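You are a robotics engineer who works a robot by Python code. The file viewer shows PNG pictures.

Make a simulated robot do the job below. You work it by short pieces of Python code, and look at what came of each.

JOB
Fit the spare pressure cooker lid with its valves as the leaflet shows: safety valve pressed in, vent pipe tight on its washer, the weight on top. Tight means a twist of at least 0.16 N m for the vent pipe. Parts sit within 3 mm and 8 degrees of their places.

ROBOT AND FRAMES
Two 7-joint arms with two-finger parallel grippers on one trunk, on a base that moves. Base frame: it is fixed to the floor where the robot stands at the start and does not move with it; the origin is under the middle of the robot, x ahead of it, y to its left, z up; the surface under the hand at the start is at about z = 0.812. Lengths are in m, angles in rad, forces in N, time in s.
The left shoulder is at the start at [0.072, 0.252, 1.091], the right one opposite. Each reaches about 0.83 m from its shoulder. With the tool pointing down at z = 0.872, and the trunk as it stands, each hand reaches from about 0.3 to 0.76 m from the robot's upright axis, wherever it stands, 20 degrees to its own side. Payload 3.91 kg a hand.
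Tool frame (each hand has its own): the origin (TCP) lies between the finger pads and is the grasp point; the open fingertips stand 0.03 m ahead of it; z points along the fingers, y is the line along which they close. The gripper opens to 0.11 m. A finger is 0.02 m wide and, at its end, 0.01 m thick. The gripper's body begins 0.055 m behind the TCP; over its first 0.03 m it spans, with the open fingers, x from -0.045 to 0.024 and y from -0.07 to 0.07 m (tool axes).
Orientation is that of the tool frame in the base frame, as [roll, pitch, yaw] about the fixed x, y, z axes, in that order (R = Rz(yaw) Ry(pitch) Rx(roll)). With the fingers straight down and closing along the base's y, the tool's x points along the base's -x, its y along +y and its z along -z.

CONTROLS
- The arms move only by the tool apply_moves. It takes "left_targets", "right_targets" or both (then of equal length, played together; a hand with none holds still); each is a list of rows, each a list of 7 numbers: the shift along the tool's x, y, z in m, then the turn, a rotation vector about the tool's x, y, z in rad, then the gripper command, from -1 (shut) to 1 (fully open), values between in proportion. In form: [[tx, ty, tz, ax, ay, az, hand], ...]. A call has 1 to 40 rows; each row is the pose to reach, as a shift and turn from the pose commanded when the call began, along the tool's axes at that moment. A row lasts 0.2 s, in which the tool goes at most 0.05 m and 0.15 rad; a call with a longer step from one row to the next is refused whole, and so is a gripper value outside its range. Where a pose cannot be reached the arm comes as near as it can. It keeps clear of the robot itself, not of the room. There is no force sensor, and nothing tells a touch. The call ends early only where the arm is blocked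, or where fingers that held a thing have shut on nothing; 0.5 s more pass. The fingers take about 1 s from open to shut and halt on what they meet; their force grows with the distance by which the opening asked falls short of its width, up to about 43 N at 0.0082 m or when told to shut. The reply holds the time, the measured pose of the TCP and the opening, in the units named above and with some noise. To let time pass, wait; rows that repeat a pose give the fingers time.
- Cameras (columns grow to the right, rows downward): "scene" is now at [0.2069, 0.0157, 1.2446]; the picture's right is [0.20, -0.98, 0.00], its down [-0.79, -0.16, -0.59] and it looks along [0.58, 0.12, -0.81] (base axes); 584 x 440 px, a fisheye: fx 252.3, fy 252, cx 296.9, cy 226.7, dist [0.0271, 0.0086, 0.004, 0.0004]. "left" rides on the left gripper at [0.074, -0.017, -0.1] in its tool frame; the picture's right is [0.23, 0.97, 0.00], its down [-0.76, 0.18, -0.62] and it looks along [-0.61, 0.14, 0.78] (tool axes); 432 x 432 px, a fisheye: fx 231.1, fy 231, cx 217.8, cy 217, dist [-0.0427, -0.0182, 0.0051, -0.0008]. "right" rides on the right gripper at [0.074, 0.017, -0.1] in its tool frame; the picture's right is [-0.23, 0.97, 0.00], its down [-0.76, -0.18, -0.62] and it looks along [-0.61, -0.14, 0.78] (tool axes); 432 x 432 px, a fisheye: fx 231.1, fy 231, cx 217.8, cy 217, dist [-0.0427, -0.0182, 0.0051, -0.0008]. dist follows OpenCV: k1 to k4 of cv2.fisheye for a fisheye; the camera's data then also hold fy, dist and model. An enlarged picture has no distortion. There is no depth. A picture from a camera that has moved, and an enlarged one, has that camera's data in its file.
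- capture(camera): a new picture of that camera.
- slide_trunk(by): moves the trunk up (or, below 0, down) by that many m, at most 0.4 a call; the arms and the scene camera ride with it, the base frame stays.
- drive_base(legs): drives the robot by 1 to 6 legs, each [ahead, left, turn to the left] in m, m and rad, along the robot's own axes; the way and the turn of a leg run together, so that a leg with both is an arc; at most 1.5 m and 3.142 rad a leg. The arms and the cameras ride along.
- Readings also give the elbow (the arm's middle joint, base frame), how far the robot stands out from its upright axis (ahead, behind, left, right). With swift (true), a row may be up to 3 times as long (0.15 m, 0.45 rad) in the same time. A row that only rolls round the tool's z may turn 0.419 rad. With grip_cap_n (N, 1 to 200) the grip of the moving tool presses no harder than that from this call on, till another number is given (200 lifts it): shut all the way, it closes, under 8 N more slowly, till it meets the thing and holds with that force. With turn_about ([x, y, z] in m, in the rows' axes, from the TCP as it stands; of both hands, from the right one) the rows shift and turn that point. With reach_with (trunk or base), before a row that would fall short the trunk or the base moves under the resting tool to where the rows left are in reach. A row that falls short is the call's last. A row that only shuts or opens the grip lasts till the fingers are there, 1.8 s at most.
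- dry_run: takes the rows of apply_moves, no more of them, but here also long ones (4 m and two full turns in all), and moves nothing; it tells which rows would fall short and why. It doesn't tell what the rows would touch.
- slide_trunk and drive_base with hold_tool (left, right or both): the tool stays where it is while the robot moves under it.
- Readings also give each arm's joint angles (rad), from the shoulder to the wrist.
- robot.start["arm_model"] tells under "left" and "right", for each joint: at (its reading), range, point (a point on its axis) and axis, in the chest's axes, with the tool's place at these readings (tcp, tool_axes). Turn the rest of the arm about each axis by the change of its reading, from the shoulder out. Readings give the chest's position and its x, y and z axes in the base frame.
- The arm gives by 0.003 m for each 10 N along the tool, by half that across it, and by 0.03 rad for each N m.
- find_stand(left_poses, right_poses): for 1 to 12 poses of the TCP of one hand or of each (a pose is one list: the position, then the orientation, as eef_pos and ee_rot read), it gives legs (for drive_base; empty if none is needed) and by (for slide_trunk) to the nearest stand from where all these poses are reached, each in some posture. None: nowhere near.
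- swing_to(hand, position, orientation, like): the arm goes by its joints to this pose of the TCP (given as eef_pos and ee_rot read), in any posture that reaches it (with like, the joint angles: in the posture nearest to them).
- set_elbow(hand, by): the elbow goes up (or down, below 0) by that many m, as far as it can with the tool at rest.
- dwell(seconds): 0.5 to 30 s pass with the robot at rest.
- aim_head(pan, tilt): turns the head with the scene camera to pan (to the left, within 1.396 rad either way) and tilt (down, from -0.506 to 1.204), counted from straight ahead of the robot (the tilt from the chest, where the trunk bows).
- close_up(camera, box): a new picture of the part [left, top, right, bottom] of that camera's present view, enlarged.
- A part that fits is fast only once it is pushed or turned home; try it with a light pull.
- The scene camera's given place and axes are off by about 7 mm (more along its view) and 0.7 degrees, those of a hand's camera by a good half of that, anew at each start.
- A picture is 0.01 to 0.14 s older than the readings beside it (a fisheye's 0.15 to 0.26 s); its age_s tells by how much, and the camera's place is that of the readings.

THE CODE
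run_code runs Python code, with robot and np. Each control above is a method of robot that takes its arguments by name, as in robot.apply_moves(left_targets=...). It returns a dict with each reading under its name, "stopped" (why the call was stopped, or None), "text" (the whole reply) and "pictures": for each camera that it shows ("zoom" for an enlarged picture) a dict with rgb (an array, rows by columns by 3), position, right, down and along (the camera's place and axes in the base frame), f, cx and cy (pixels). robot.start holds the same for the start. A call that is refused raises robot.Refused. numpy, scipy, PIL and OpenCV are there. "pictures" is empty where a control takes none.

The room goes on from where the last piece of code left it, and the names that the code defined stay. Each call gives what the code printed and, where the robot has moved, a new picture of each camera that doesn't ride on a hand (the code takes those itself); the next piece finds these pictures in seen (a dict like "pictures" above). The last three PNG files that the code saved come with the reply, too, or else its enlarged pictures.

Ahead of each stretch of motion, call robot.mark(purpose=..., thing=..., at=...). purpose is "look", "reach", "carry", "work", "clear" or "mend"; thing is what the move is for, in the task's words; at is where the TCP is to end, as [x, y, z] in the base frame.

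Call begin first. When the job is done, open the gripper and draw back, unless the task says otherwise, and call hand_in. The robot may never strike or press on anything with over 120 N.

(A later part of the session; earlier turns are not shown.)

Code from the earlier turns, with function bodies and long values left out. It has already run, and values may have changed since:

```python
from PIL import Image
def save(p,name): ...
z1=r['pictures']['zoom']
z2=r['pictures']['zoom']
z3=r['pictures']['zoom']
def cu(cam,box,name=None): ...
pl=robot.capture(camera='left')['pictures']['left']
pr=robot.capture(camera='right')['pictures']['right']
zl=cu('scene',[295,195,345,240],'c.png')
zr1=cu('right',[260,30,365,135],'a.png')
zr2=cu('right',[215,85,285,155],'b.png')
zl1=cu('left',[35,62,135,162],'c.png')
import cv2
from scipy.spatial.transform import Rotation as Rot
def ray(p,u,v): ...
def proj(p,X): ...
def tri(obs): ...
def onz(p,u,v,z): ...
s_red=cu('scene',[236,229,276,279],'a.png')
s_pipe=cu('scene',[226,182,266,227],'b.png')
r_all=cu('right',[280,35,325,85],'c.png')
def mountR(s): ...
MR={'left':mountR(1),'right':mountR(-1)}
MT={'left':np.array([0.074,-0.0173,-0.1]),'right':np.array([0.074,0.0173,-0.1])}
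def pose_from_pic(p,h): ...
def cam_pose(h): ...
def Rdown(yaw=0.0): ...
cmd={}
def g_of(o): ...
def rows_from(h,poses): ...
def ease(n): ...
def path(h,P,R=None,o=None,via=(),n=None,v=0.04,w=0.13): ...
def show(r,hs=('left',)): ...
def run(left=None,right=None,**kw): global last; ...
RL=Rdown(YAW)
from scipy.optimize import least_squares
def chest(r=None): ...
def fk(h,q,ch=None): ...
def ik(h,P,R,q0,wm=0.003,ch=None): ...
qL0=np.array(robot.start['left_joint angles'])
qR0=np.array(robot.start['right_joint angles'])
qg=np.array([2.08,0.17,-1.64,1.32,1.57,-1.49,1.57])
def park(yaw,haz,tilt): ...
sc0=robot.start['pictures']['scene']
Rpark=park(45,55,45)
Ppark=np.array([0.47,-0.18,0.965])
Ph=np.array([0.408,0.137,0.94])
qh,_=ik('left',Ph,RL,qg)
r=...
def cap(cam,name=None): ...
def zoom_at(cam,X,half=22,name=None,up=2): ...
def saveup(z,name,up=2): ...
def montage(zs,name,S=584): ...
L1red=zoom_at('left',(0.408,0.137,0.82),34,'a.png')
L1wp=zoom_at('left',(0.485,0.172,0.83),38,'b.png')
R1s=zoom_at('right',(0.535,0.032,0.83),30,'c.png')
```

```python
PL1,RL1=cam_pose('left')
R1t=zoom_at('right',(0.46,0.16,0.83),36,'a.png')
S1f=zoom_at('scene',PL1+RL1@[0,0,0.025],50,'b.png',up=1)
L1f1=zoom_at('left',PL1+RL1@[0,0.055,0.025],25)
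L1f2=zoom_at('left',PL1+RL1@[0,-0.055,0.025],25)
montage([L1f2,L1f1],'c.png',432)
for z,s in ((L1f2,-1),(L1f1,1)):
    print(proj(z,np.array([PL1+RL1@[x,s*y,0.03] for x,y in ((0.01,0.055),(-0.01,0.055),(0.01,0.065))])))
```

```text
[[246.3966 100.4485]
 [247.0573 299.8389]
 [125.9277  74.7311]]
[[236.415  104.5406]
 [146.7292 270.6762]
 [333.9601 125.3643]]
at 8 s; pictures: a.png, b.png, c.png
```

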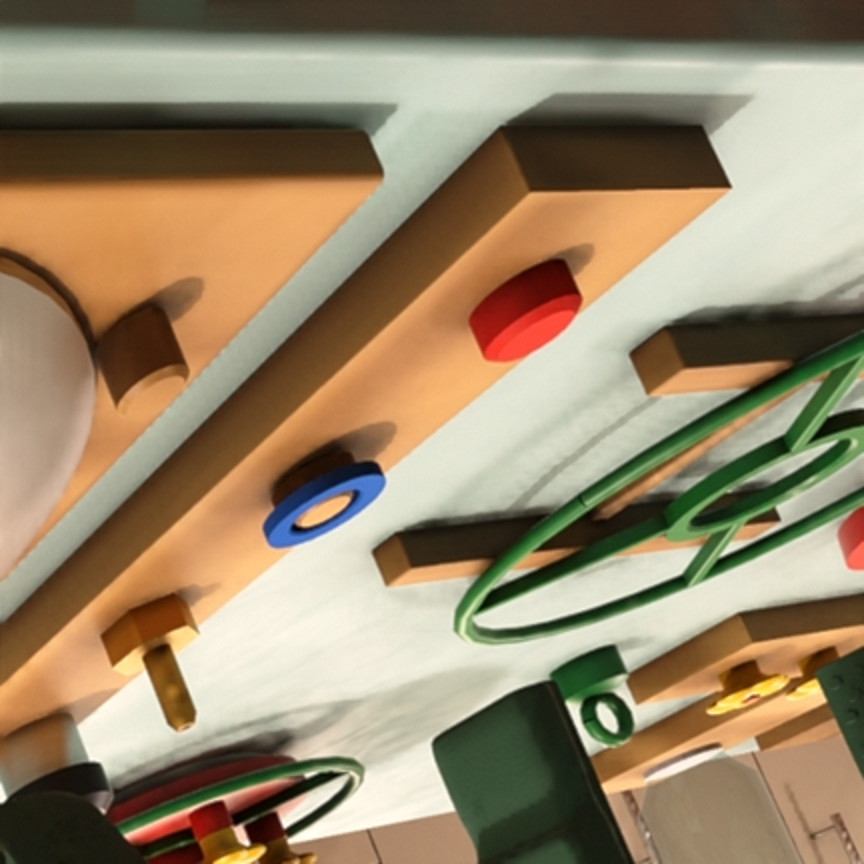

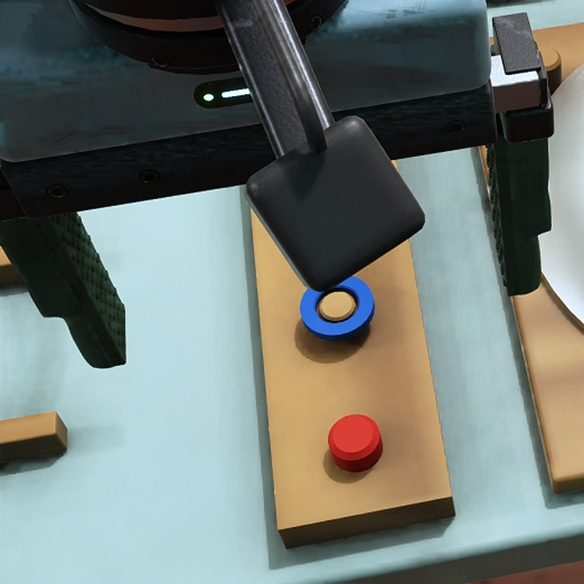

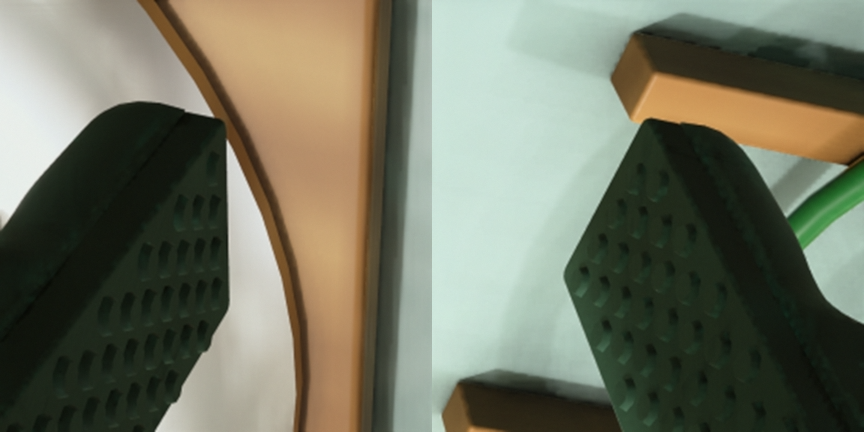

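```python
PR1,RR1=cam_pose('right')
R1f1=zoom_at('right',PR1+RR1@[0,0.055,0.025],25)
R1f2=zoom_at('right',PR1+RR1@[0,-0.055,0.025],25)
montage([R1f2,R1f1],'a.png',432)
for z,s in ((R1f2,-1),(R1f1,1)):
    print(proj(z,np.array([PR1+RR1@[x,s*y,0.03] for x,y in ((0.01,0.055),(-0.01,0.055),(0.01,0.065))])))
L1b=zoom_at('left',(0.556,0.012,0.834),25,'b.png')
R1lf=zoom_at('right',PL1+RL1@[0,0,0.03],25,'c.png')
print(2*proj(R1lf,np.array([PL1+RL1@[x,y,0.03] for y in (-0.055,0.055) for x in (0.01,-0.01)])))
```

```text
[[200.4638 104.6753]
 [290.1432 270.8047]
 [102.9299 125.4997]]
[[181.9175 101.2478]
 [181.251  300.2104]
 [302.1235  75.5827]]
[[182.3716 492.9504]
 [ 70.218  558.3142]
 [592.4854 424.0221]
 [466.8679 486.9599]]
at 8 s; pictures: a.png, b.png, c.png
```

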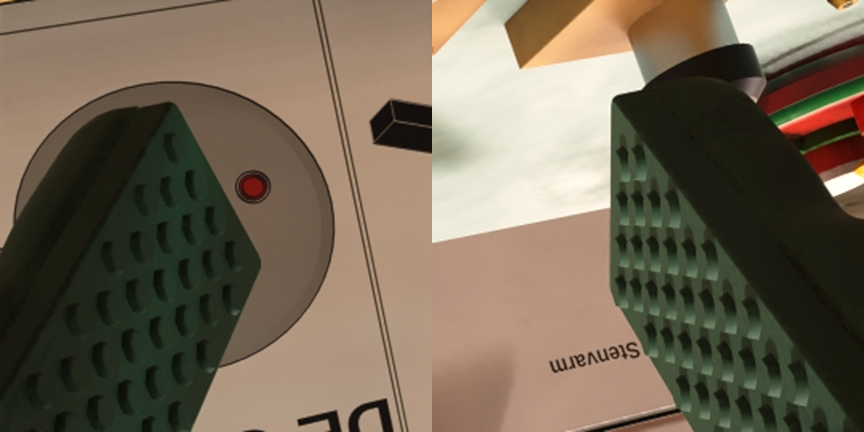

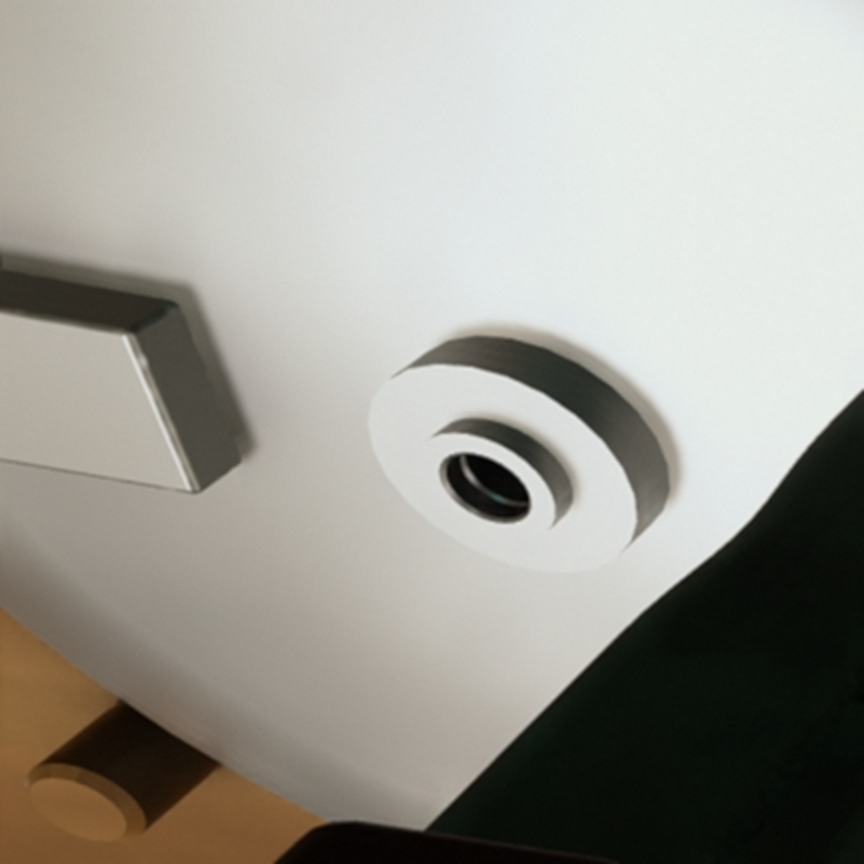

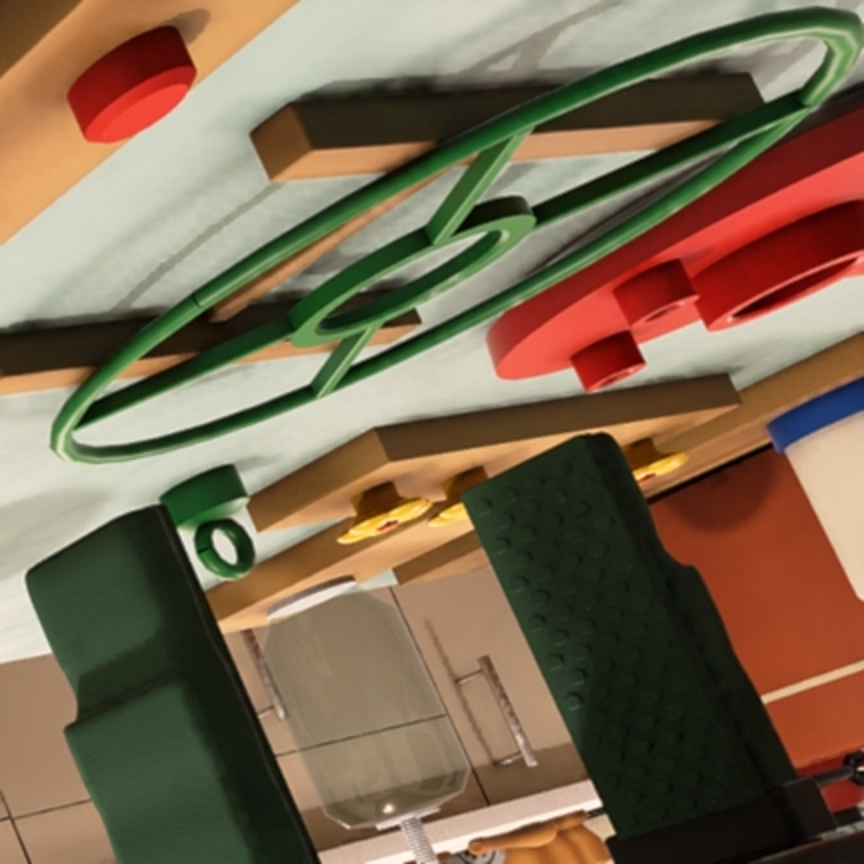

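```python
for z in (z1,z2,z3,zl,s_red,s_pipe): z['cam']='scene'
for z in (zr1,zr2,r_all): z['cam']='right'
zl1['cam']='left'
def U(z,u,v): return (z,(u+0.5)/2-0.5,(v+0.5)/2-0.5)
OBS={
'TNL':[(s_red,174,515),U(L1red,830,255),U(R1t,731,186),(r_all,199,42),(zl1,326,268),(S1f,277,529)],
'TNR':[(s_red,447,462),U(L1red,141,86),U(R1t,529,191),(r_all,48,177),(S1f,451,497),(zl1,286,280)],
'TNLb':[(s_red,188,545),U(L1red,807,202),U(R1t,702,126)],
'TNRb':[(s_red,453,492),U(L1red,160,45),U(R1t,501,126)],
'red':[(s_red,294,366),U(L1red,428,504),(r_all,152,181),U(R1t,533,336),(S1f,354,436)],
'washer':[(s_red,267,161),U(L1wp,488,178),(r_all,202.5,325.5),U(R1t,326,510),(zl1,333,341)],
'tip':[(s_pipe,315,342.5),U(L1wp,370.5,779),U(R1t,184,726),(zr1,171,341)],
'hex1':[(s_pipe,338,447),U(L1wp,407,540),U(R1t,183,628)][:2],
'hex2':[(s_pipe,378,420),U(L1wp,301,564)],
'hex3':[(s_pipe,291,434),U(L1wp,491,600),U(R1t,199,632)],
'hex4':[(s_pipe,372,382),U(L1wp,285,646),U(R1t,113,669)],
'TFR':[(s_pipe,414,171),U(R1s,551,755),(zr1,153,425)],
'sock':[(zl,204,338),(zr2,247.5,159),U(R1s,587,465),(zl1,267,365)],
'boss':[(zl,388.5,236),(zr2,153.5,298),U(R1s,186,607),U(L1b,486,487),(zl1,249,384)],
'BNL':[(z3,501,492),(zr1,32,239),U(R1t,384,177)],
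'br1':[(zl,511,189),(zr2,91,374),U(L1b,194,491)],
'br2':[(zl,537,253),(zr2,60,329),U(L1b,129,333)],
'wood':[(L1f1,632-432,121),(zr1,247,159),U(R1lf,273,181)],
}
# tool-fixed points: (picture,u,v, tool pose, sx, sy)
TOBS=[(L1f2,227,119,(PL1,RL1),1,-1),(L1f2,230,308,(PL1,RL1),-1,-1),(L1f1,214,116,(PL1,RL1),1,1),(L1f1,130,276,(PL1,RL1),-1,1),
(R1f2,174,100,(PR1,RR1),1,-1),(R1f2,262,263,(PR1,RR1),-1,-1),(R1f1,179,95,(PR1,RR1),1,1),(R1f1,178,293,(PR1,RR1),-1,1),
(*U(R1lf,583,433),(PL1,RL1),1,1),(*U(R1lf,461,493),(PL1,RL1),-1,1),(S1f,126,364,(PL1,RL1),1,1),(S1f,125,314,(PL1,RL1),-1,1)]
CAMS=['scene','left','right']
CAL={c:np.zeros(6) for c in CAMS}
def fix(p,cal=None,cam=None):
    c=(cal or CAL)[cam or p['cam']]
    Rc=np.stack([p['right'],p['down'],p['along']],1); R2=Rc@Rot.from_rotvec(c[3:]).as_matrix()
    q=dict(p); q.update(position=np.array(p['position'])+Rc@c[:3],right=R2[:,0],down=R2[:,1],along=R2[:,2]); return q
def BA(verbose=True):
    global PT,CAL,FG
    names=list(OBS); X0=np.array([tri(OBS[k])[0] for k in names])
    def unpack(x): return {c:x[6*i:6*i+6] for i,c in enumerate(CAMS)},x[18:21],x[21:].reshape(-1,3)
    def f(x,rep=False):
        cal,fg,X=unpack(x); res=[]
        for k,Xk in zip(names,X):
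            e=[proj(fix(p,cal),Xk)-(u,v) for p,u,v in OBS[k]]; res+=e
            if rep: print(k,Xk,np.round(e,1).tolist())
        for p,u,v,(P,R),sx,sy,*o in TOBS:
            hy=fg[1] if not o else fg[1]-0.055+o[0]/2
            e=proj(fix(p,cal),P+R@[sx*fg[0],sy*hy,fg[2]])-(u,v); res.append(e/1.5)
            if rep: print('tool',p['cam'],e.round(1),end='; ')
        for c in CAMS:
            s=1 if c=='scene' else 0.55
            res.append(cal[c]/(s*np.array([.005,.005,.008,.009,.009,.009])))
        res.append((fg-[0.01,0.0555,0.03])/[0.0005,0.001,0.0005])
        return np.concatenate(res)
    x0=np.r_[np.zeros(18),0.01,0.0555,0.03,X0.ravel()]
    s=least_squares(f,x0,loss='soft_l1',x_scale=1e-3)
    CAL,FG,X=unpack(s.x); PT=dict(zip(names,X))
    if verbose:
        f(s.x,True); print(); print(CAL,FG)
        C=np.linalg.inv(s.jac.T@s.jac); sd=np.sqrt(np.diag(C)); print('sd mm',{k:(v*1e3).round(2).tolist() for k,v in zip(names,sd[21:].reshape(-1,3)) if k in('red','sock','boss')})
BA()
```

```text
TNL [0.3738 0.1558 0.8166] [[-0.3, 0.1], [0.4, 0.9], [-0.2, 0.2], [-2.7, -0.1], [-3.2, -0.3], [0.7, 1.0]]
TNR [0.3977 0.1011 0.8166] [[0.4, 0.4], [0.4, 0.8], [0.5, -0.6], [0.0, 0.1], [0.7, -0.5], [-0.7, -1.4]]
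TNLb [0.3736 0.1551 0.8017] [[0.6, -0.3], [0.3, 0.2], [0.3, -0.5]]
TNRb [0.3976 0.1011 0.8016] [[-0.3, 0.2], [-0.4, 0.2], [0.2, -0.1]]
red [0.4085 0.1382 0.8272] [[-0.9, -0.3], [-1.2, -0.6], [0.5, 0.1], [0.2, -1.6], [-0.4, -0.9]]
washer [0.4582 0.16   0.8283] [[0.1, 0.3], [0.3, 0.6], [-1.7, 0.4], [0.5, 0.1], [0.5, -1.0]]
tip [0.514  0.1845 0.8523] [[0.2, 0.4], [0.0, 0.5], [-0.1, -0.4], [0.1, -0.2]]
hex1 [0.4978 0.1767 0.8337] [[-0.9, -0.1], [-0.6, -0.3]]
hex2 [0.5122 0.1717 0.8277] [[-0.1, -0.0], [-0.0, -0.0]]
hex3 [0.5038 0.1917 0.8276] [[-0.0, -0.4], [0.2, -0.8], [-0.2, 0.8]]
hex4 [0.5233 0.1766 0.8283] [[0.3, -0.3], [0.2, 0.1], [0.3, -0.8]]
TFR [0.6072 0.1927 0.8168] [[0.0, 0.1], [0.1, 0.1], [0.1, 0.7]]
sock [0.5171 0.0517 0.8382] [[-0.4, -0.4], [-0.7, 0.3], [0.2, -0.3], [-0.1, -0.2]]
boss [0.5562 0.0121 0.8398] [[0.4, 0.1], [-1.0, 0.9], [0.9, -0.4], [0.2, 0.5], [0.3, 0.1]]
BNL [0.4128 0.0677 0.813 ] [[-0.5, 2.4], [-2.0, 1.4], [-0.0, 0.8]]
br1 [ 0.5799 -0.0162  0.8373] [[0.2, 0.2], [-0.7, -0.4], [0.2, 0.7]]
br2 [ 0.5602 -0.0243  0.8375] [[-0.3, -0.3], [-0.1, 0.1], [0.0, -0.4]]
wood [0.4023 0.25   0.815 ] [[-0.2, -0.3], [7.5, -3.2], [-1.1, 0.5]]
tool left [-0.6 -1.6]; tool left [ 0.1 -0.9]; tool left [0.5 0.7]; tool left [ 0.1 -0.5]; tool right [-0.2 -1.3]; tool right [ 1.  -0.2]; tool right [0.2 1.6]; tool right [-0.6 -0.1]; tool right [0.8 0.9]; tool right [1. 1.]; tool scene [0.4 1.2]; tool scene [ 0.8 -3.9]; 
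{'scene': array([ 0.0029, -0.0011, -0.0111,  0.0041, -0.0063,  0.0008]), 'left': array([ 0.0031, -0.0005, -0.0027, -0.0061, -0.0079, -0.0001]), 'right': array([ 0.0009,  0.0013,  0.0008, -0.0006,  0.0044, -0.0046])} [0.0097 0.0553 0.0282]
sd mm {'red': [0.29, 0.28, 0.61], 'sock': [0.27, 0.33, 0.45], 'boss': [0.36, 0.33, 0.46]}
at 8 s; pictures: none, as the robot has not moved
```

```python
del OBS['hex1']; OBS['wood'].pop(1)
Pg=np.array([0.4090,0.1383,0.8475])
robot.mark(purpose='reach',thing='safety valve',at=Pg.tolist())
run(left=path('left',Pg,RL,0.036,n=7))
PL2,RL2=cam_pose('left')
L2=zoom_at('left',PT['red'],45,'a.png')
R2=zoom_at('right',PT['red'],25,'b.png')
S2=zoom_at('scene',PT['red'],25,'c.png',up=1)
print('red in tool',RL2.T@(PT['red']-PL2), 'pred',2*proj(fix(L2),PT['red'])+0.5)
```

```text
t 10.1 stopped None
left cmd [0.409  0.1383 0.8475] cam-derived [0.4077 0.1378 0.8466] err mm [-1.2906 -0.4753 -0.9028] roterr [-0.0011  0.0057  0.0022] read [0.4079, 0.1379, 0.8462] open 0.036 
 q [2.103, 0.675, -1.745, 2.145, 1.48, -1.428, 1.887] elbow [0.351, 0.4386, 1.0842]
red in tool [-0.001   0.      0.0194] pred [407.7865 448.7691]
at 10 s; pictures: scene, a.png, b.png, c.png
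```

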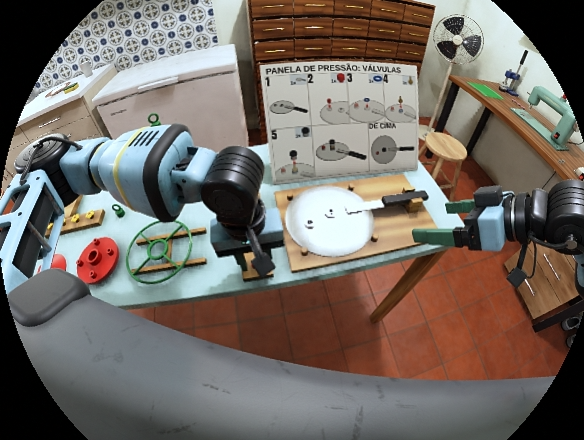

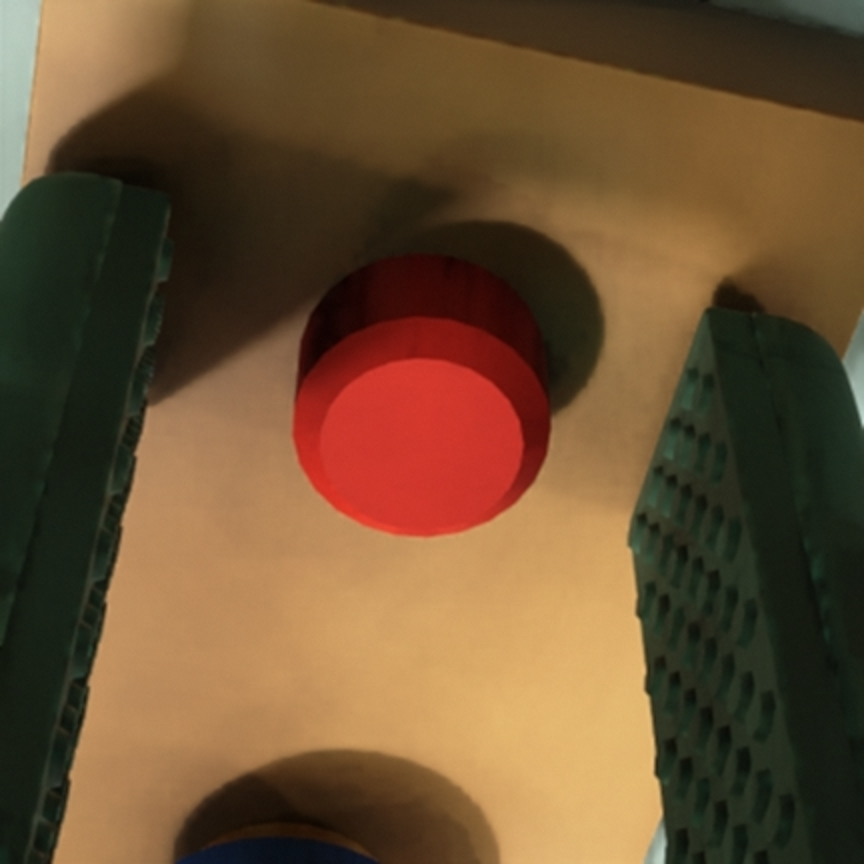

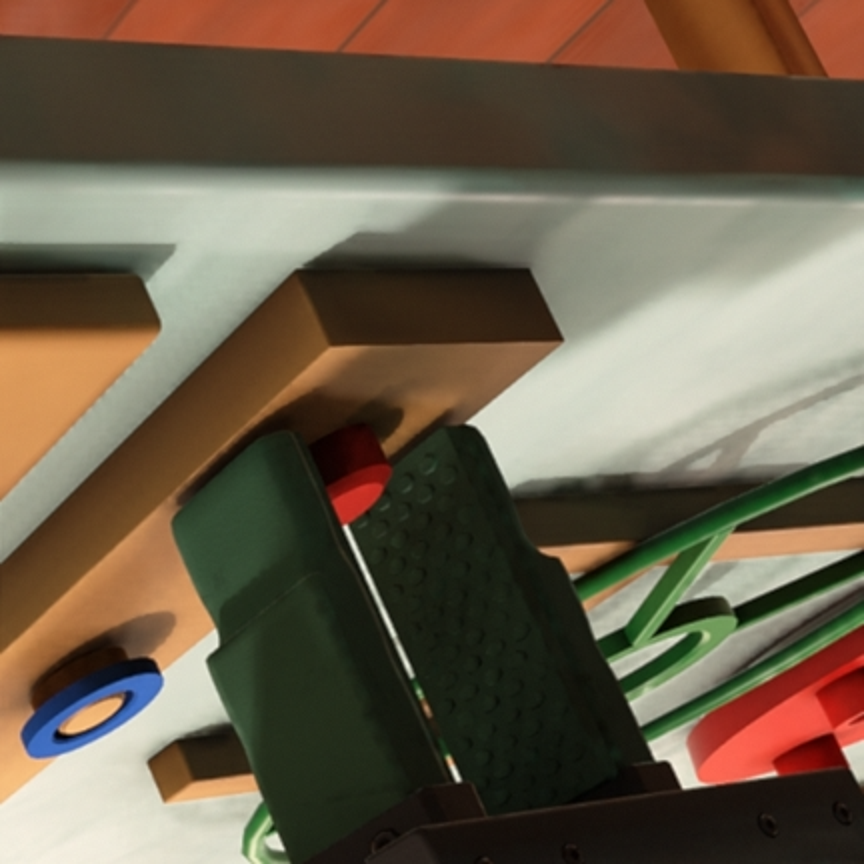

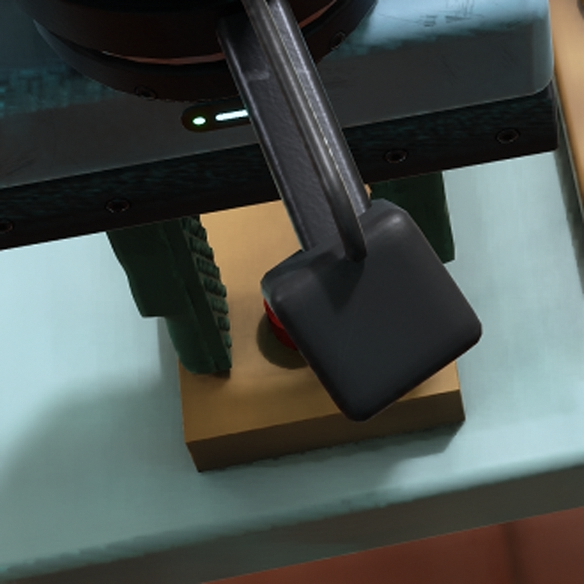

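```python
print(2*proj(fix(L2),np.array([PL2+RL2@[sx*FG[0],sy*0.0183,FG[2]] for sy in(-1,1) for sx in (1,-1)]))+.5)
print(2*proj(fix(R2),np.array([PL2+RL2@[sx*FG[0],sy*0.0183,FG[2]] for sy in(-1,1) for sx in (1,-1)]+[PT['TNL'],PT['TNR'],PT['washer']]))+.5)
print(proj(fix(S2),np.array([PL2+RL2@[FG[0],0.0183,FG[2]],PT['TNL'],PT['TNR']])))
OBS['red'].append(U(L2,422,444))
TOBS+=[(*U(L2,171,195),(PL2,RL2),1,-1,0.036),(*U(L2,706,307),(PL2,RL2),1,1,0.036),(*U(L2,626,541),(PL2,RL2),-1,1,0.036),(S2,231,374,(PL2,RL2),1,1,0.036),(*U(R2,441,425),(PL2,RL2),1,1,0.036)]
BA()
print('red in tool',RL2.T@(PT['red']-PL2))
L2w=zoom_at('left',PT['washer'],30); L2a=zoom_at('left',PT['TNL'],30); L2b=zoom_at('left',PT['TNR'],30)
montage([L2w,L2a,L2b],'a.png',432)
print(proj(fix(L2w),PT['washer']),proj(fix(L2a),PT['TNL'])+[432,0],proj(fix(L2b),PT['TNR'])+[864,0])
```

```text
[[177.7847 193.6753]
 [138.7142 431.714 ]
 [700.1031 303.0337]
 [623.0234 525.3986]]
[[302.3477 422.2255]
 [204.6592 509.5804]
 [440.9636 417.5509]
 [338.57   502.2353]
 [562.1464 339.1676]
 [329.8301 343.4334]
 [ 95.2725 713.9683]]
[[231.5377 369.4981]
 [184.5015 442.0129]
 [458.8407 389.1775]]
TNL [0.3734 0.1561 0.8166] [[-0.3, 0.2], [0.1, 1.7], [-0.3, 0.1], [-2.2, -0.5], [-3.4, -0.2], [0.6, 1.1]]
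TNR [0.3973 0.1011 0.8168] [[0.8, 0.4], [0.7, 1.0], [0.3, -0.4], [-0.1, -0.0], [0.9, -0.5], [-1.3, -1.5]]
TNLb [0.3731 0.1554 0.8019] [[0.6, -0.0], [0.1, 0.6], [0.7, -0.6]]
TNRb [0.3971 0.1011 0.8019] [[0.1, 0.3], [-0.2, 0.3], [0.2, -0.0]]
red [0.4082 0.1385 0.8272] [[-1.4, 0.1], [-0.1, -0.4], [1.0, -0.1], [0.1, -1.8], [-0.7, -0.7], [-3.0, 0.1]]
washer [0.4581 0.1603 0.8286] [[0.1, 0.3], [0.4, 0.4], [-1.3, 0.5], [0.4, 0.2], [0.3, -0.8]]
tip [0.5141 0.1848 0.8527] [[0.2, 0.2], [0.0, 0.2], [-0.0, -0.1], [0.3, -0.1]]
hex2 [0.5116 0.1717 0.8289] [[-0.2, -0.1], [-0.1, -0.1]]
hex3 [0.5039 0.1921 0.8278] [[-0.2, -0.5], [0.1, -1.0], [-0.2, 0.9]]
hex4 [0.5235 0.177  0.8285] [[0.2, -0.5], [0.1, -0.1], [0.3, -0.7]]
TFR [0.6077 0.1931 0.8169] [[0.1, 0.1], [0.1, -0.0], [0.3, 0.9]]
sock [0.5171 0.0516 0.8385] [[-0.6, -0.2], [-0.6, 0.2], [0.0, -0.2], [-0.8, -0.1]]
boss [0.5563 0.0119 0.84  ] [[0.2, 0.2], [-0.8, 0.9], [0.6, -0.3], [0.3, 0.4], [-0.6, 0.2]]
BNL [0.4124 0.0677 0.8132] [[-0.5, 2.6], [-2.0, 1.2], [-0.0, 0.8]]
br1 [ 0.5802 -0.0166  0.8373] [[0.1, 0.2], [-0.5, -0.2], [0.1, 0.5]]
br2 [ 0.5604 -0.0247  0.8375] [[-0.3, -0.4], [0.0, 0.3], [-0.0, -0.6]]
wood [0.4019 0.2512 0.815 ] [[0.1, -0.2], [-0.3, 0.3]]
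tool left [-1.  -0.7]; tool left [-0.5  0.1]; tool left [0.6 0.9]; tool left [ 0.1 -0.5]; tool right [-0.2 -1.2]; tool right [ 1.  -0.3]; tool right [0.3 1.7]; tool right [-0.4 -0.1]; tool right [0.3 1.4]; tool right [0.3 1.6]; tool scene [0.1 0.9]; tool scene [ 0.5 -4.5]; tool left [ 1.6 -0.6]; tool left [-0.5 -1.2]; tool left [ 0.7 -7.1]; tool scene [-0.1 -5.8]; tool right [ 0.1 -2.5]; 
{'scene': array([ 0.0038, -0.0011, -0.0132,  0.0042, -0.0078,  0.0019]), 'left': array([ 0.0025, -0.0001, -0.0043, -0.0062, -0.0042,  0.0014]), 'right': array([ 0.0012,  0.0017, -0.0008, -0.0017,  0.0027, -0.0048])} [0.0098 0.0558 0.0277]
sd mm {'red': [0.24, 0.24, 0.58], 'sock': [0.26, 0.31, 0.43], 'boss': [0.32, 0.27, 0.42]}
red in tool [-0.0008  0.0005  0.0194]
[206.0902 190.6839] [598.947  231.6641] [1085.1391  241.2837]
at 10 s; pictures: a.png
```

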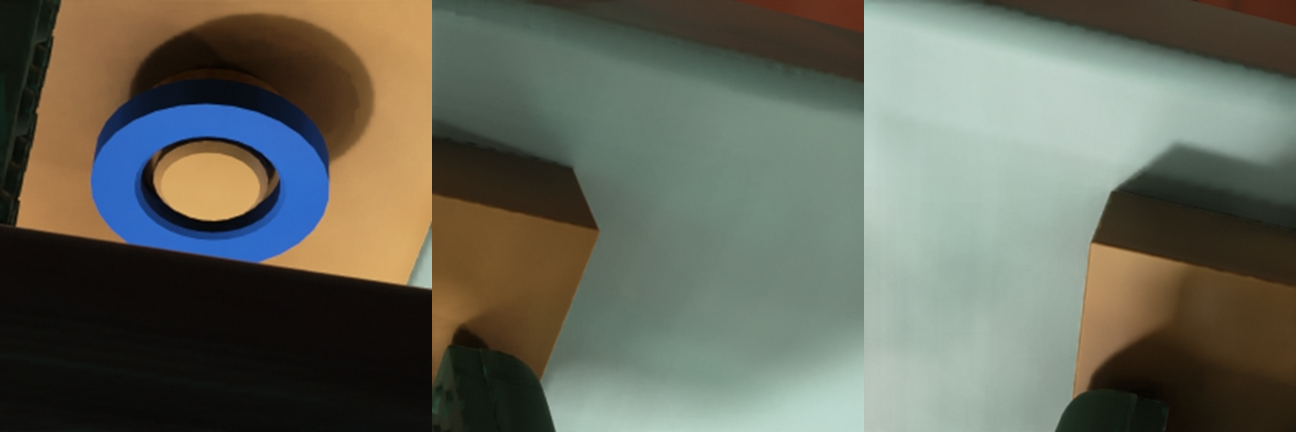

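```python
from scipy.special import comb
def poly_path(h,B,R=None,o=None,n=None,v=0.035,w=0.13,rs=(0,1),os_=(0,1)):
    P0,R0,o0=cmd[h]; R=R0 if R is None else R; o=o0 if o is None else o
    L=np.r_[0,np.cumsum(np.linalg.norm(np.diff(B,axis=0),axis=1))]
    rv=Rot.from_matrix(R0.T@R).as_rotvec()
    if n is None: n=int(max(2,np.ceil(1.571*max(L[-1]/v,np.linalg.norm(rv)/w/(rs[1]-rs[0])))))
    cl=lambda s,ab: float(np.clip((s-ab[0])/(ab[1]-ab[0]),0,1))
    return [(np.array([np.interp(s*L[-1],L,B[:,k]) for k in range(3)]),R0@Rot.from_rotvec(rv*cl(s,rs)).as_matrix(),o0+(o-o0)*cl(s,os_)) for s in ease(n)]
def hop(h,E,up,top,down=0.0,**kw):
    S=cmd[h][0]; E=np.array(E,float); Z=np.array([0,0,1.])
    C=np.array([S+up*Z,[S[0],S[1],top],[E[0],E[1],top],E+down*Z]); tt=np.linspace(0,1,300)
    B=sum(comb(3,i)*(tt**i*(1-tt)**(3-i))[:,None]*C[i] for i in range(4))
    return poly_path(h,np.vstack([S,B,E]),**kw)
P=cmd['left'][0]+RL@[-0.0006,0.0007,0]
r=run(left=[(P,RL,0.0)],grip_cap_n=200)
PL3,RL3=cam_pose('left'); L3=zoom_at('left',PL3+RL3@[0,0,0.02],45)
assert 0.012<r['left_opening']<0.021
robot.mark(purpose='carry',thing='safety valve',at=[0.5171,0.0516,0.8685])
E=np.array([0.5171,0.0516,0.886])+[0.0008,0.0003,0]
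run(left=hop('left',E,0.022,0.91,v=0.022))
PL4,RL4=cam_pose('left')
L4=zoom_at('left',PL4+RL4@[0,0,0.035],40,'a.png')
R4=zoom_at('right',PT['sock']+[0,0,0.008],25,'b.png')
S4=zoom_at('scene',PT['sock'],25,'c.png',up=1)
print('sock in tool',RL4.T@(PT['sock']-PL4),'pred',2*proj(fix(L4),PT['sock'])+.5,2*proj(fix(R4),PT['sock'])+.5)
```

```text
t 10.9 stopped None
left cmd [0.4093 0.1392 0.8475] cam-derived [0.4084 0.1393 0.8477] err mm [-0.8563  0.1311  0.1844] roterr [-0.0036  0.0051  0.0032] read [0.4098, 0.1386, 0.8465] open 0.0165 
 q [2.103, 0.679, -1.744, 2.143, 1.48, -1.428, 1.881] elbow [0.3509, 0.4397, 1.0844]
t 13.8 stopped None
left cmd [0.5179 0.0519 0.886 ] cam-derived [0.516  0.0512 0.886 ] err mm [-1.8513 -0.7318  0.0242] roterr [0.0053 0.0012 0.0014] read [0.5167, 0.0524, 0.8858] open 0.0165 
 q [2.129, 0.344, -1.656, 1.609, 1.593, -1.491, 1.676] elbow [0.3972, 0.335, 1.098]
sock in tool [-0.0011  0.0002  0.0476] pred [403.1775 369.547 ] [348.504  404.3243]
at 14 s; pictures: scene, a.png, b.png, c.png
```

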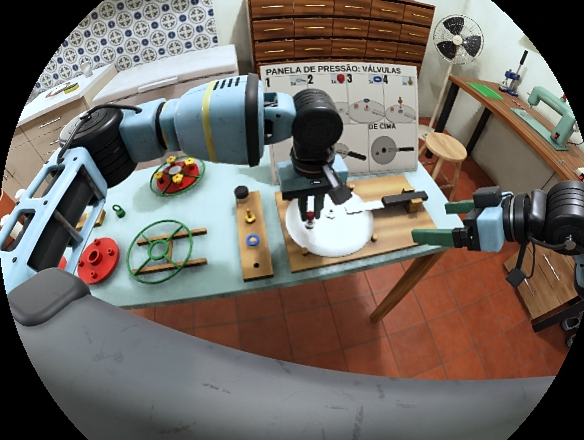

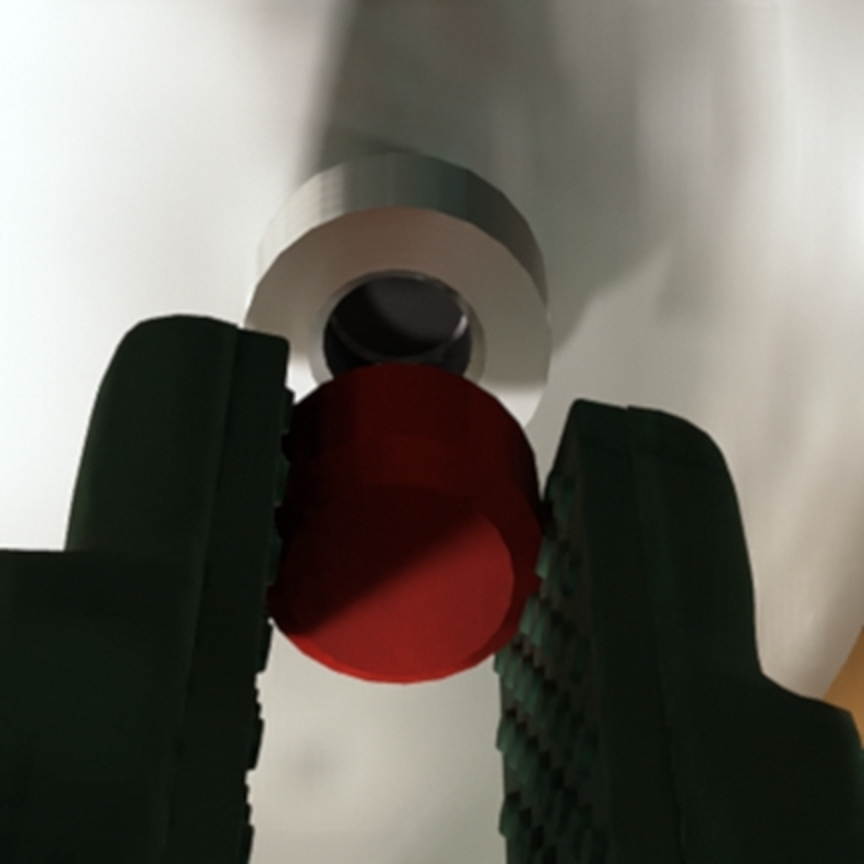

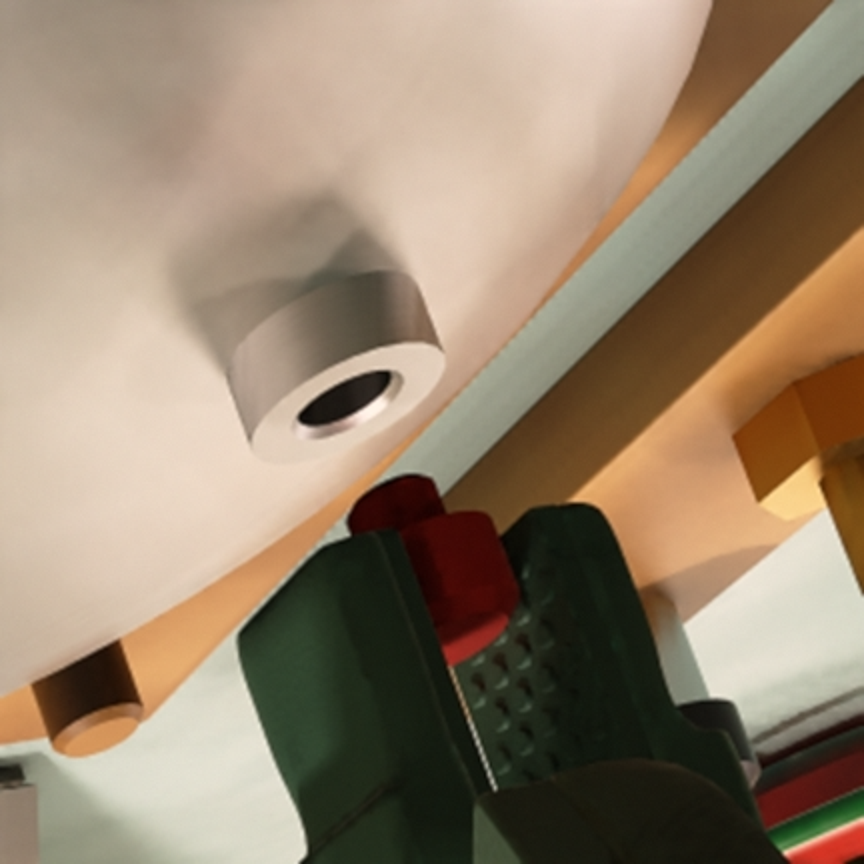

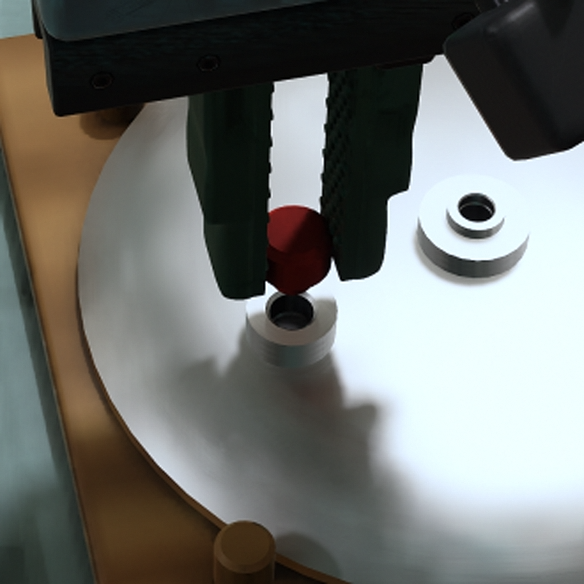

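```python
def circ(C,r,R=np.eye(3),n=72):
    a=np.linspace(0,2*np.pi,n,endpoint=False); return np.array(C)+r*(np.outer(np.cos(a),R[:,0])+np.outer(np.sin(a),R[:,1]))
def overlay(z,curves,center=None,half=110,S=660,gamma=0.6,fx=True):
    p=fix(z) if fx else z
    c=proj(p,center); sc=S/(2*half)
    M=np.array([[sc,0,S/2-sc*c[0]],[0,sc,S/2-sc*c[1]]])
    im=cv2.warpAffine((255*(z['rgb']/255.)**gamma).astype(np.uint8),M,(S,S),flags=cv2.INTER_CUBIC)
    cols=[(0,255,255),(255,255,0),(0,255,0),(255,0,255),(80,140,255),(255,128,0)]
    for i,cv in enumerate(curves):
        for u,v in np.atleast_2d(proj(p,cv))@M[:,:2].T+M[:,2]:
            cv2.circle(im,(int(round(u*16)),int(round(v*16))),18,cols[i%6],-1,cv2.LINE_AA,4)
    return im
def shift_to(z,X,uv):
    # the hand camera's picture, shifted sideways so that the known point X falls on pixel uv
    p=fix(z); Y=onz(p,*uv,X[2]); q=dict(z); q['position']=np.array(z['position'])+(X-Y); return q,X-Y
sock=PT['sock'].copy()
L4s,d=shift_to(L4,sock,U(L4,397,347)[1:]); print('true-minus-reported',d)
top_scene=(S4,299,228); top_L=U(L4s,403,580)
X,e=tri([(fix(S4),299,228),(fix(L4s),*top_L[1:])]); print(X,e)
for zt in (0.8655,0.8665): print(zt,onz(fix(L4s),*top_L[1:],zt)-sock,onz(fix(S4),299,228,zt)-sock)
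def valve(T): 
    Z=np.array([0,0,1.]); return [circ(T,0.0072),circ(T-0.0018*Z,0.009),circ(T-0.011*Z,0.009),circ(T-0.019*Z,0.005)]
T=onz(fix(L4s),*top_L[1:],0.866)
cv=valve(T)+[circ(sock,0.011),circ(sock,0.0062)]
montage([overlay(L4s,cv,T-[0,0,0.014],150),overlay(R4,cv,T-[0,0,0.014],110),overlay(S4,cv,T-[0,0,0.014],90)],'a.png',660)
```

```text
true-minus-reported [0.0012 0.0014 0.    ]
[0.5142 0.0507 0.8729] [0.0001 0.0001]
0.8655 [0.0011 0.0019 0.027 ] [ 0.003  -0.0002  0.027 ]
0.8665 [0.0006 0.0015 0.028 ] [ 0.0022 -0.0003  0.028 ]
at 14 s; pictures: a.png
```

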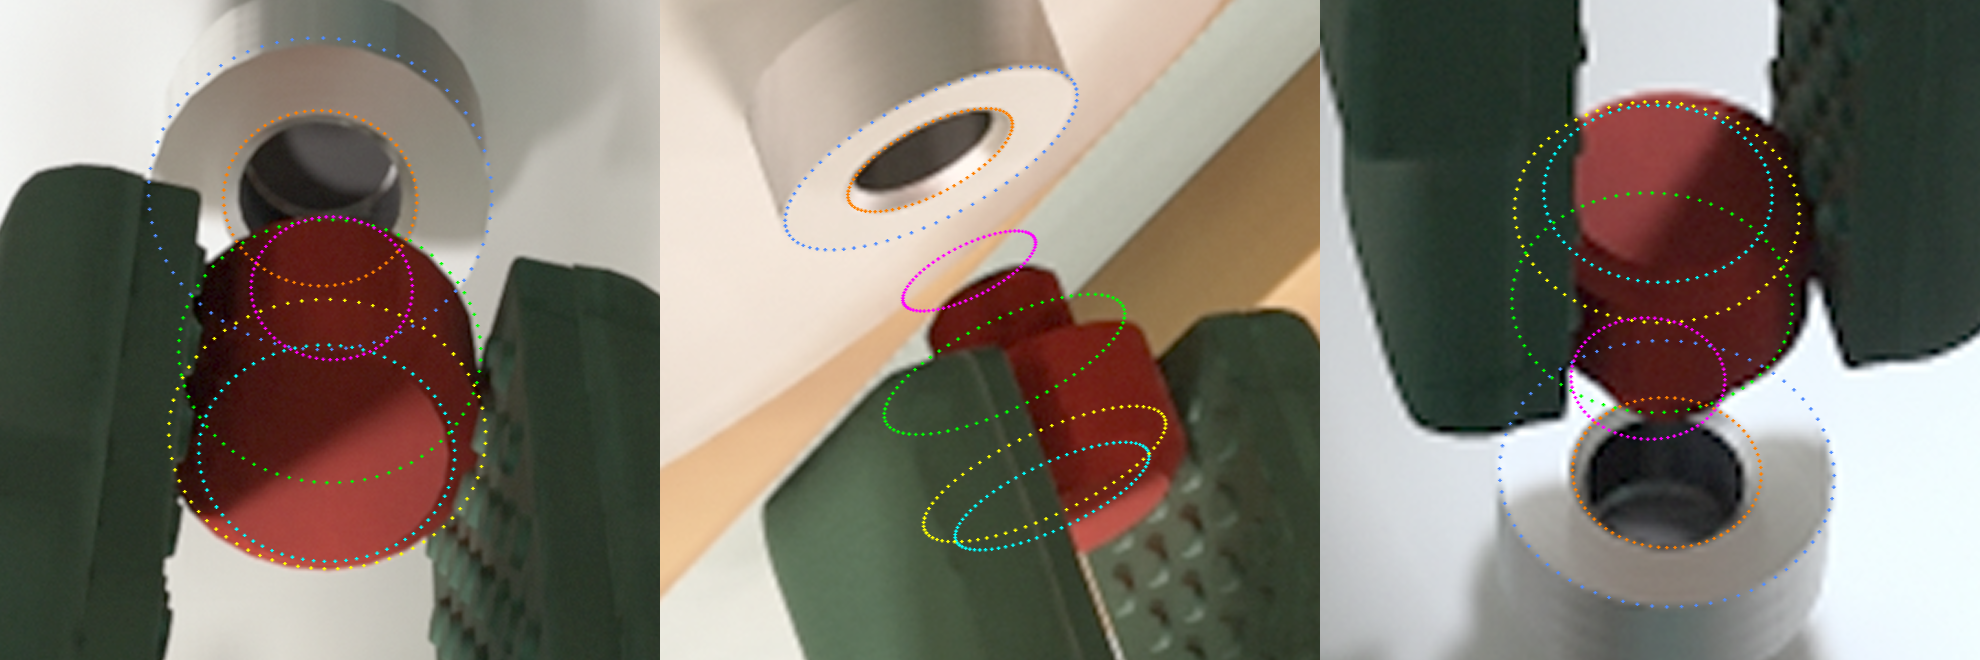

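```python
from scipy.ndimage import map_coordinates, gaussian_filter
Zv=np.array([0,0,1.])
def valve(T): 
    return [circ(T,0.007),circ(T-0.002*Zv,0.0089),circ(T-0.012*Zv,0.0089),circ(T-0.019*Zv,0.005)]
for zt in (0.8685,0.8693,0.870): print(zt,onz(fix(L4s),*top_L[1:],zt)-sock,onz(fix(S4),298,228,zt)-sock)
T=sock+[-0.0006,0.0001,0.0308]
cv=valve(T)+[circ(sock,0.0109),circ(sock,0.0062)]
montage([overlay(L4s,cv,T-[0,0,0.014],150),overlay(R4,cv,T-[0,0,0.014],110),overlay(S4,cv,T-[0,0,0.014],90)],'a.png',660)
# place of the valve in the hand, before and after the lift
saveup(L3,'b.png')
print(RL4.T@(onz(fix(L4),*top_L[1:],PL4[2]-0.019)-PL4))
```

```text
0.8685 [-0.0005  0.0008  0.03  ] [ 0.0005 -0.0003  0.03  ]
0.8693 [-0.0009  0.0005  0.0308] [-0.0001 -0.0004  0.0308]
0.87 [-0.0013  0.0002  0.0315] [-0.0007 -0.0005  0.0315]
[-0.0003  0.0004  0.019 ]
at 14 s; pictures: a.png, b.png
```

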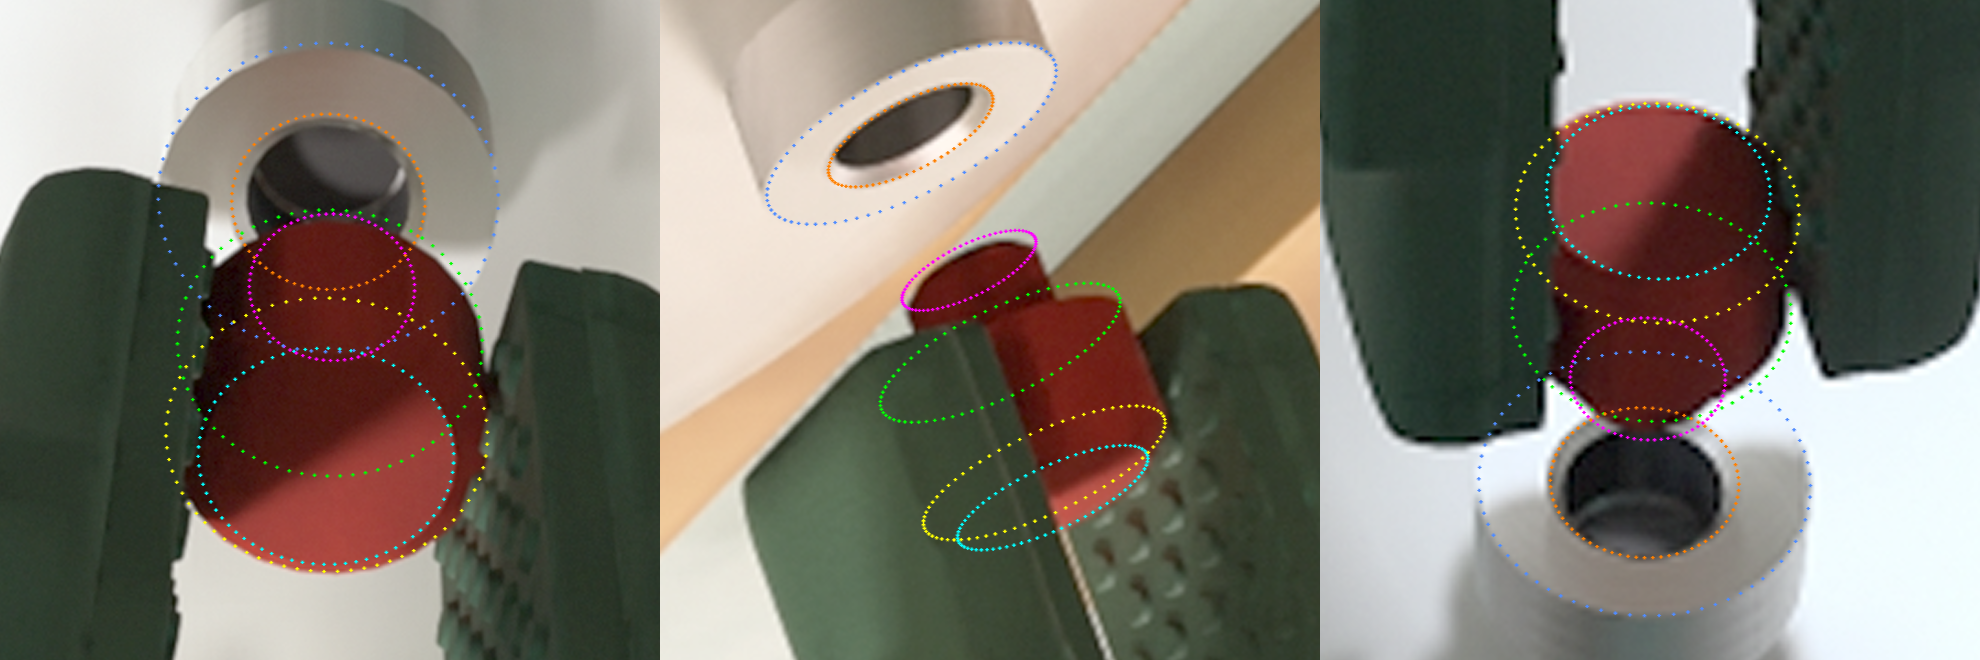

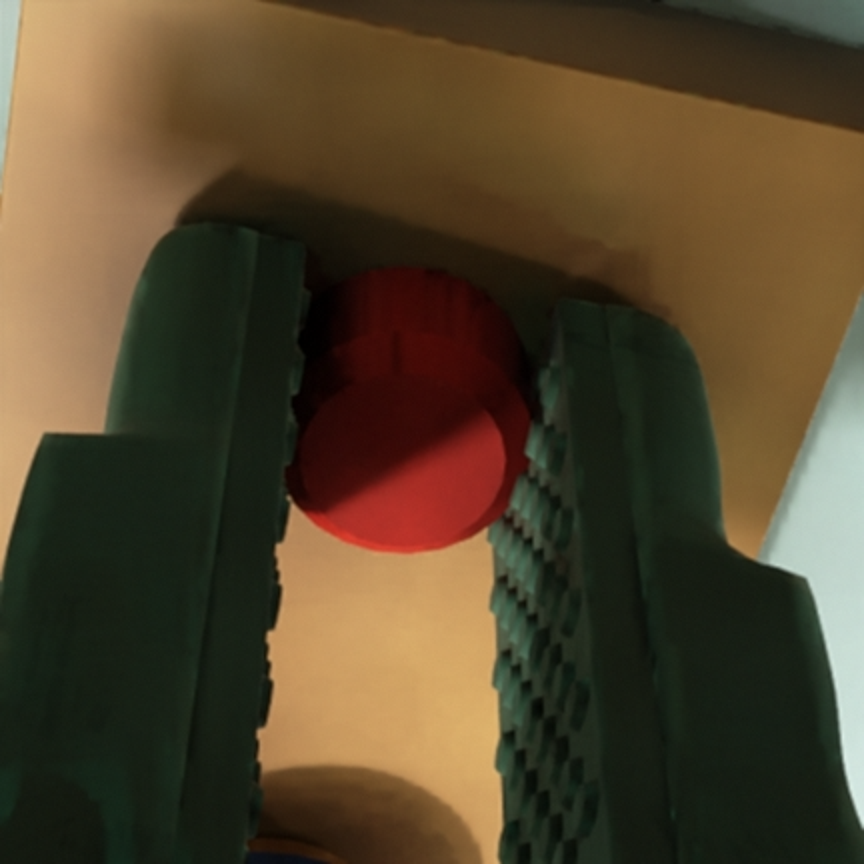

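```python
E=cmd['left'][0]+[0.0007,-0.0001,-0.0185]
run(left=path('left',E,n=7))
PL5,RL5=cam_pose('left')
def look(X,half=(40,25,25),ov=(150,110,90),curves=(),name='a.png',gamma=0.6):
    zs=[zoom_at(c,X,h) for c,h in zip(('left','right','scene'),half)]
    montage([overlay(z,curves,X,o,gamma=gamma) for z,o in zip(zs,ov)],name,660); return zs
V5=look(sock+[0,0,0.004],curves=[circ(sock,0.0109),circ(sock+0.011*Zv,0.007)])
```

```text
t 15.4 stopped None
left cmd [0.5186 0.0518 0.8675] cam-derived [0.516  0.0523 0.8719] err mm [-2.5704  0.47    4.3582] roterr [0.0027 0.0013 0.0035] read [0.5176, 0.0524, 0.8732] open 0.0165 
 q [2.122, 0.339, -1.682, 1.602, 1.587, -1.463, 1.672] elbow [0.3962, 0.3326, 1.0958]
at 15 s; pictures: scene, a.png
```

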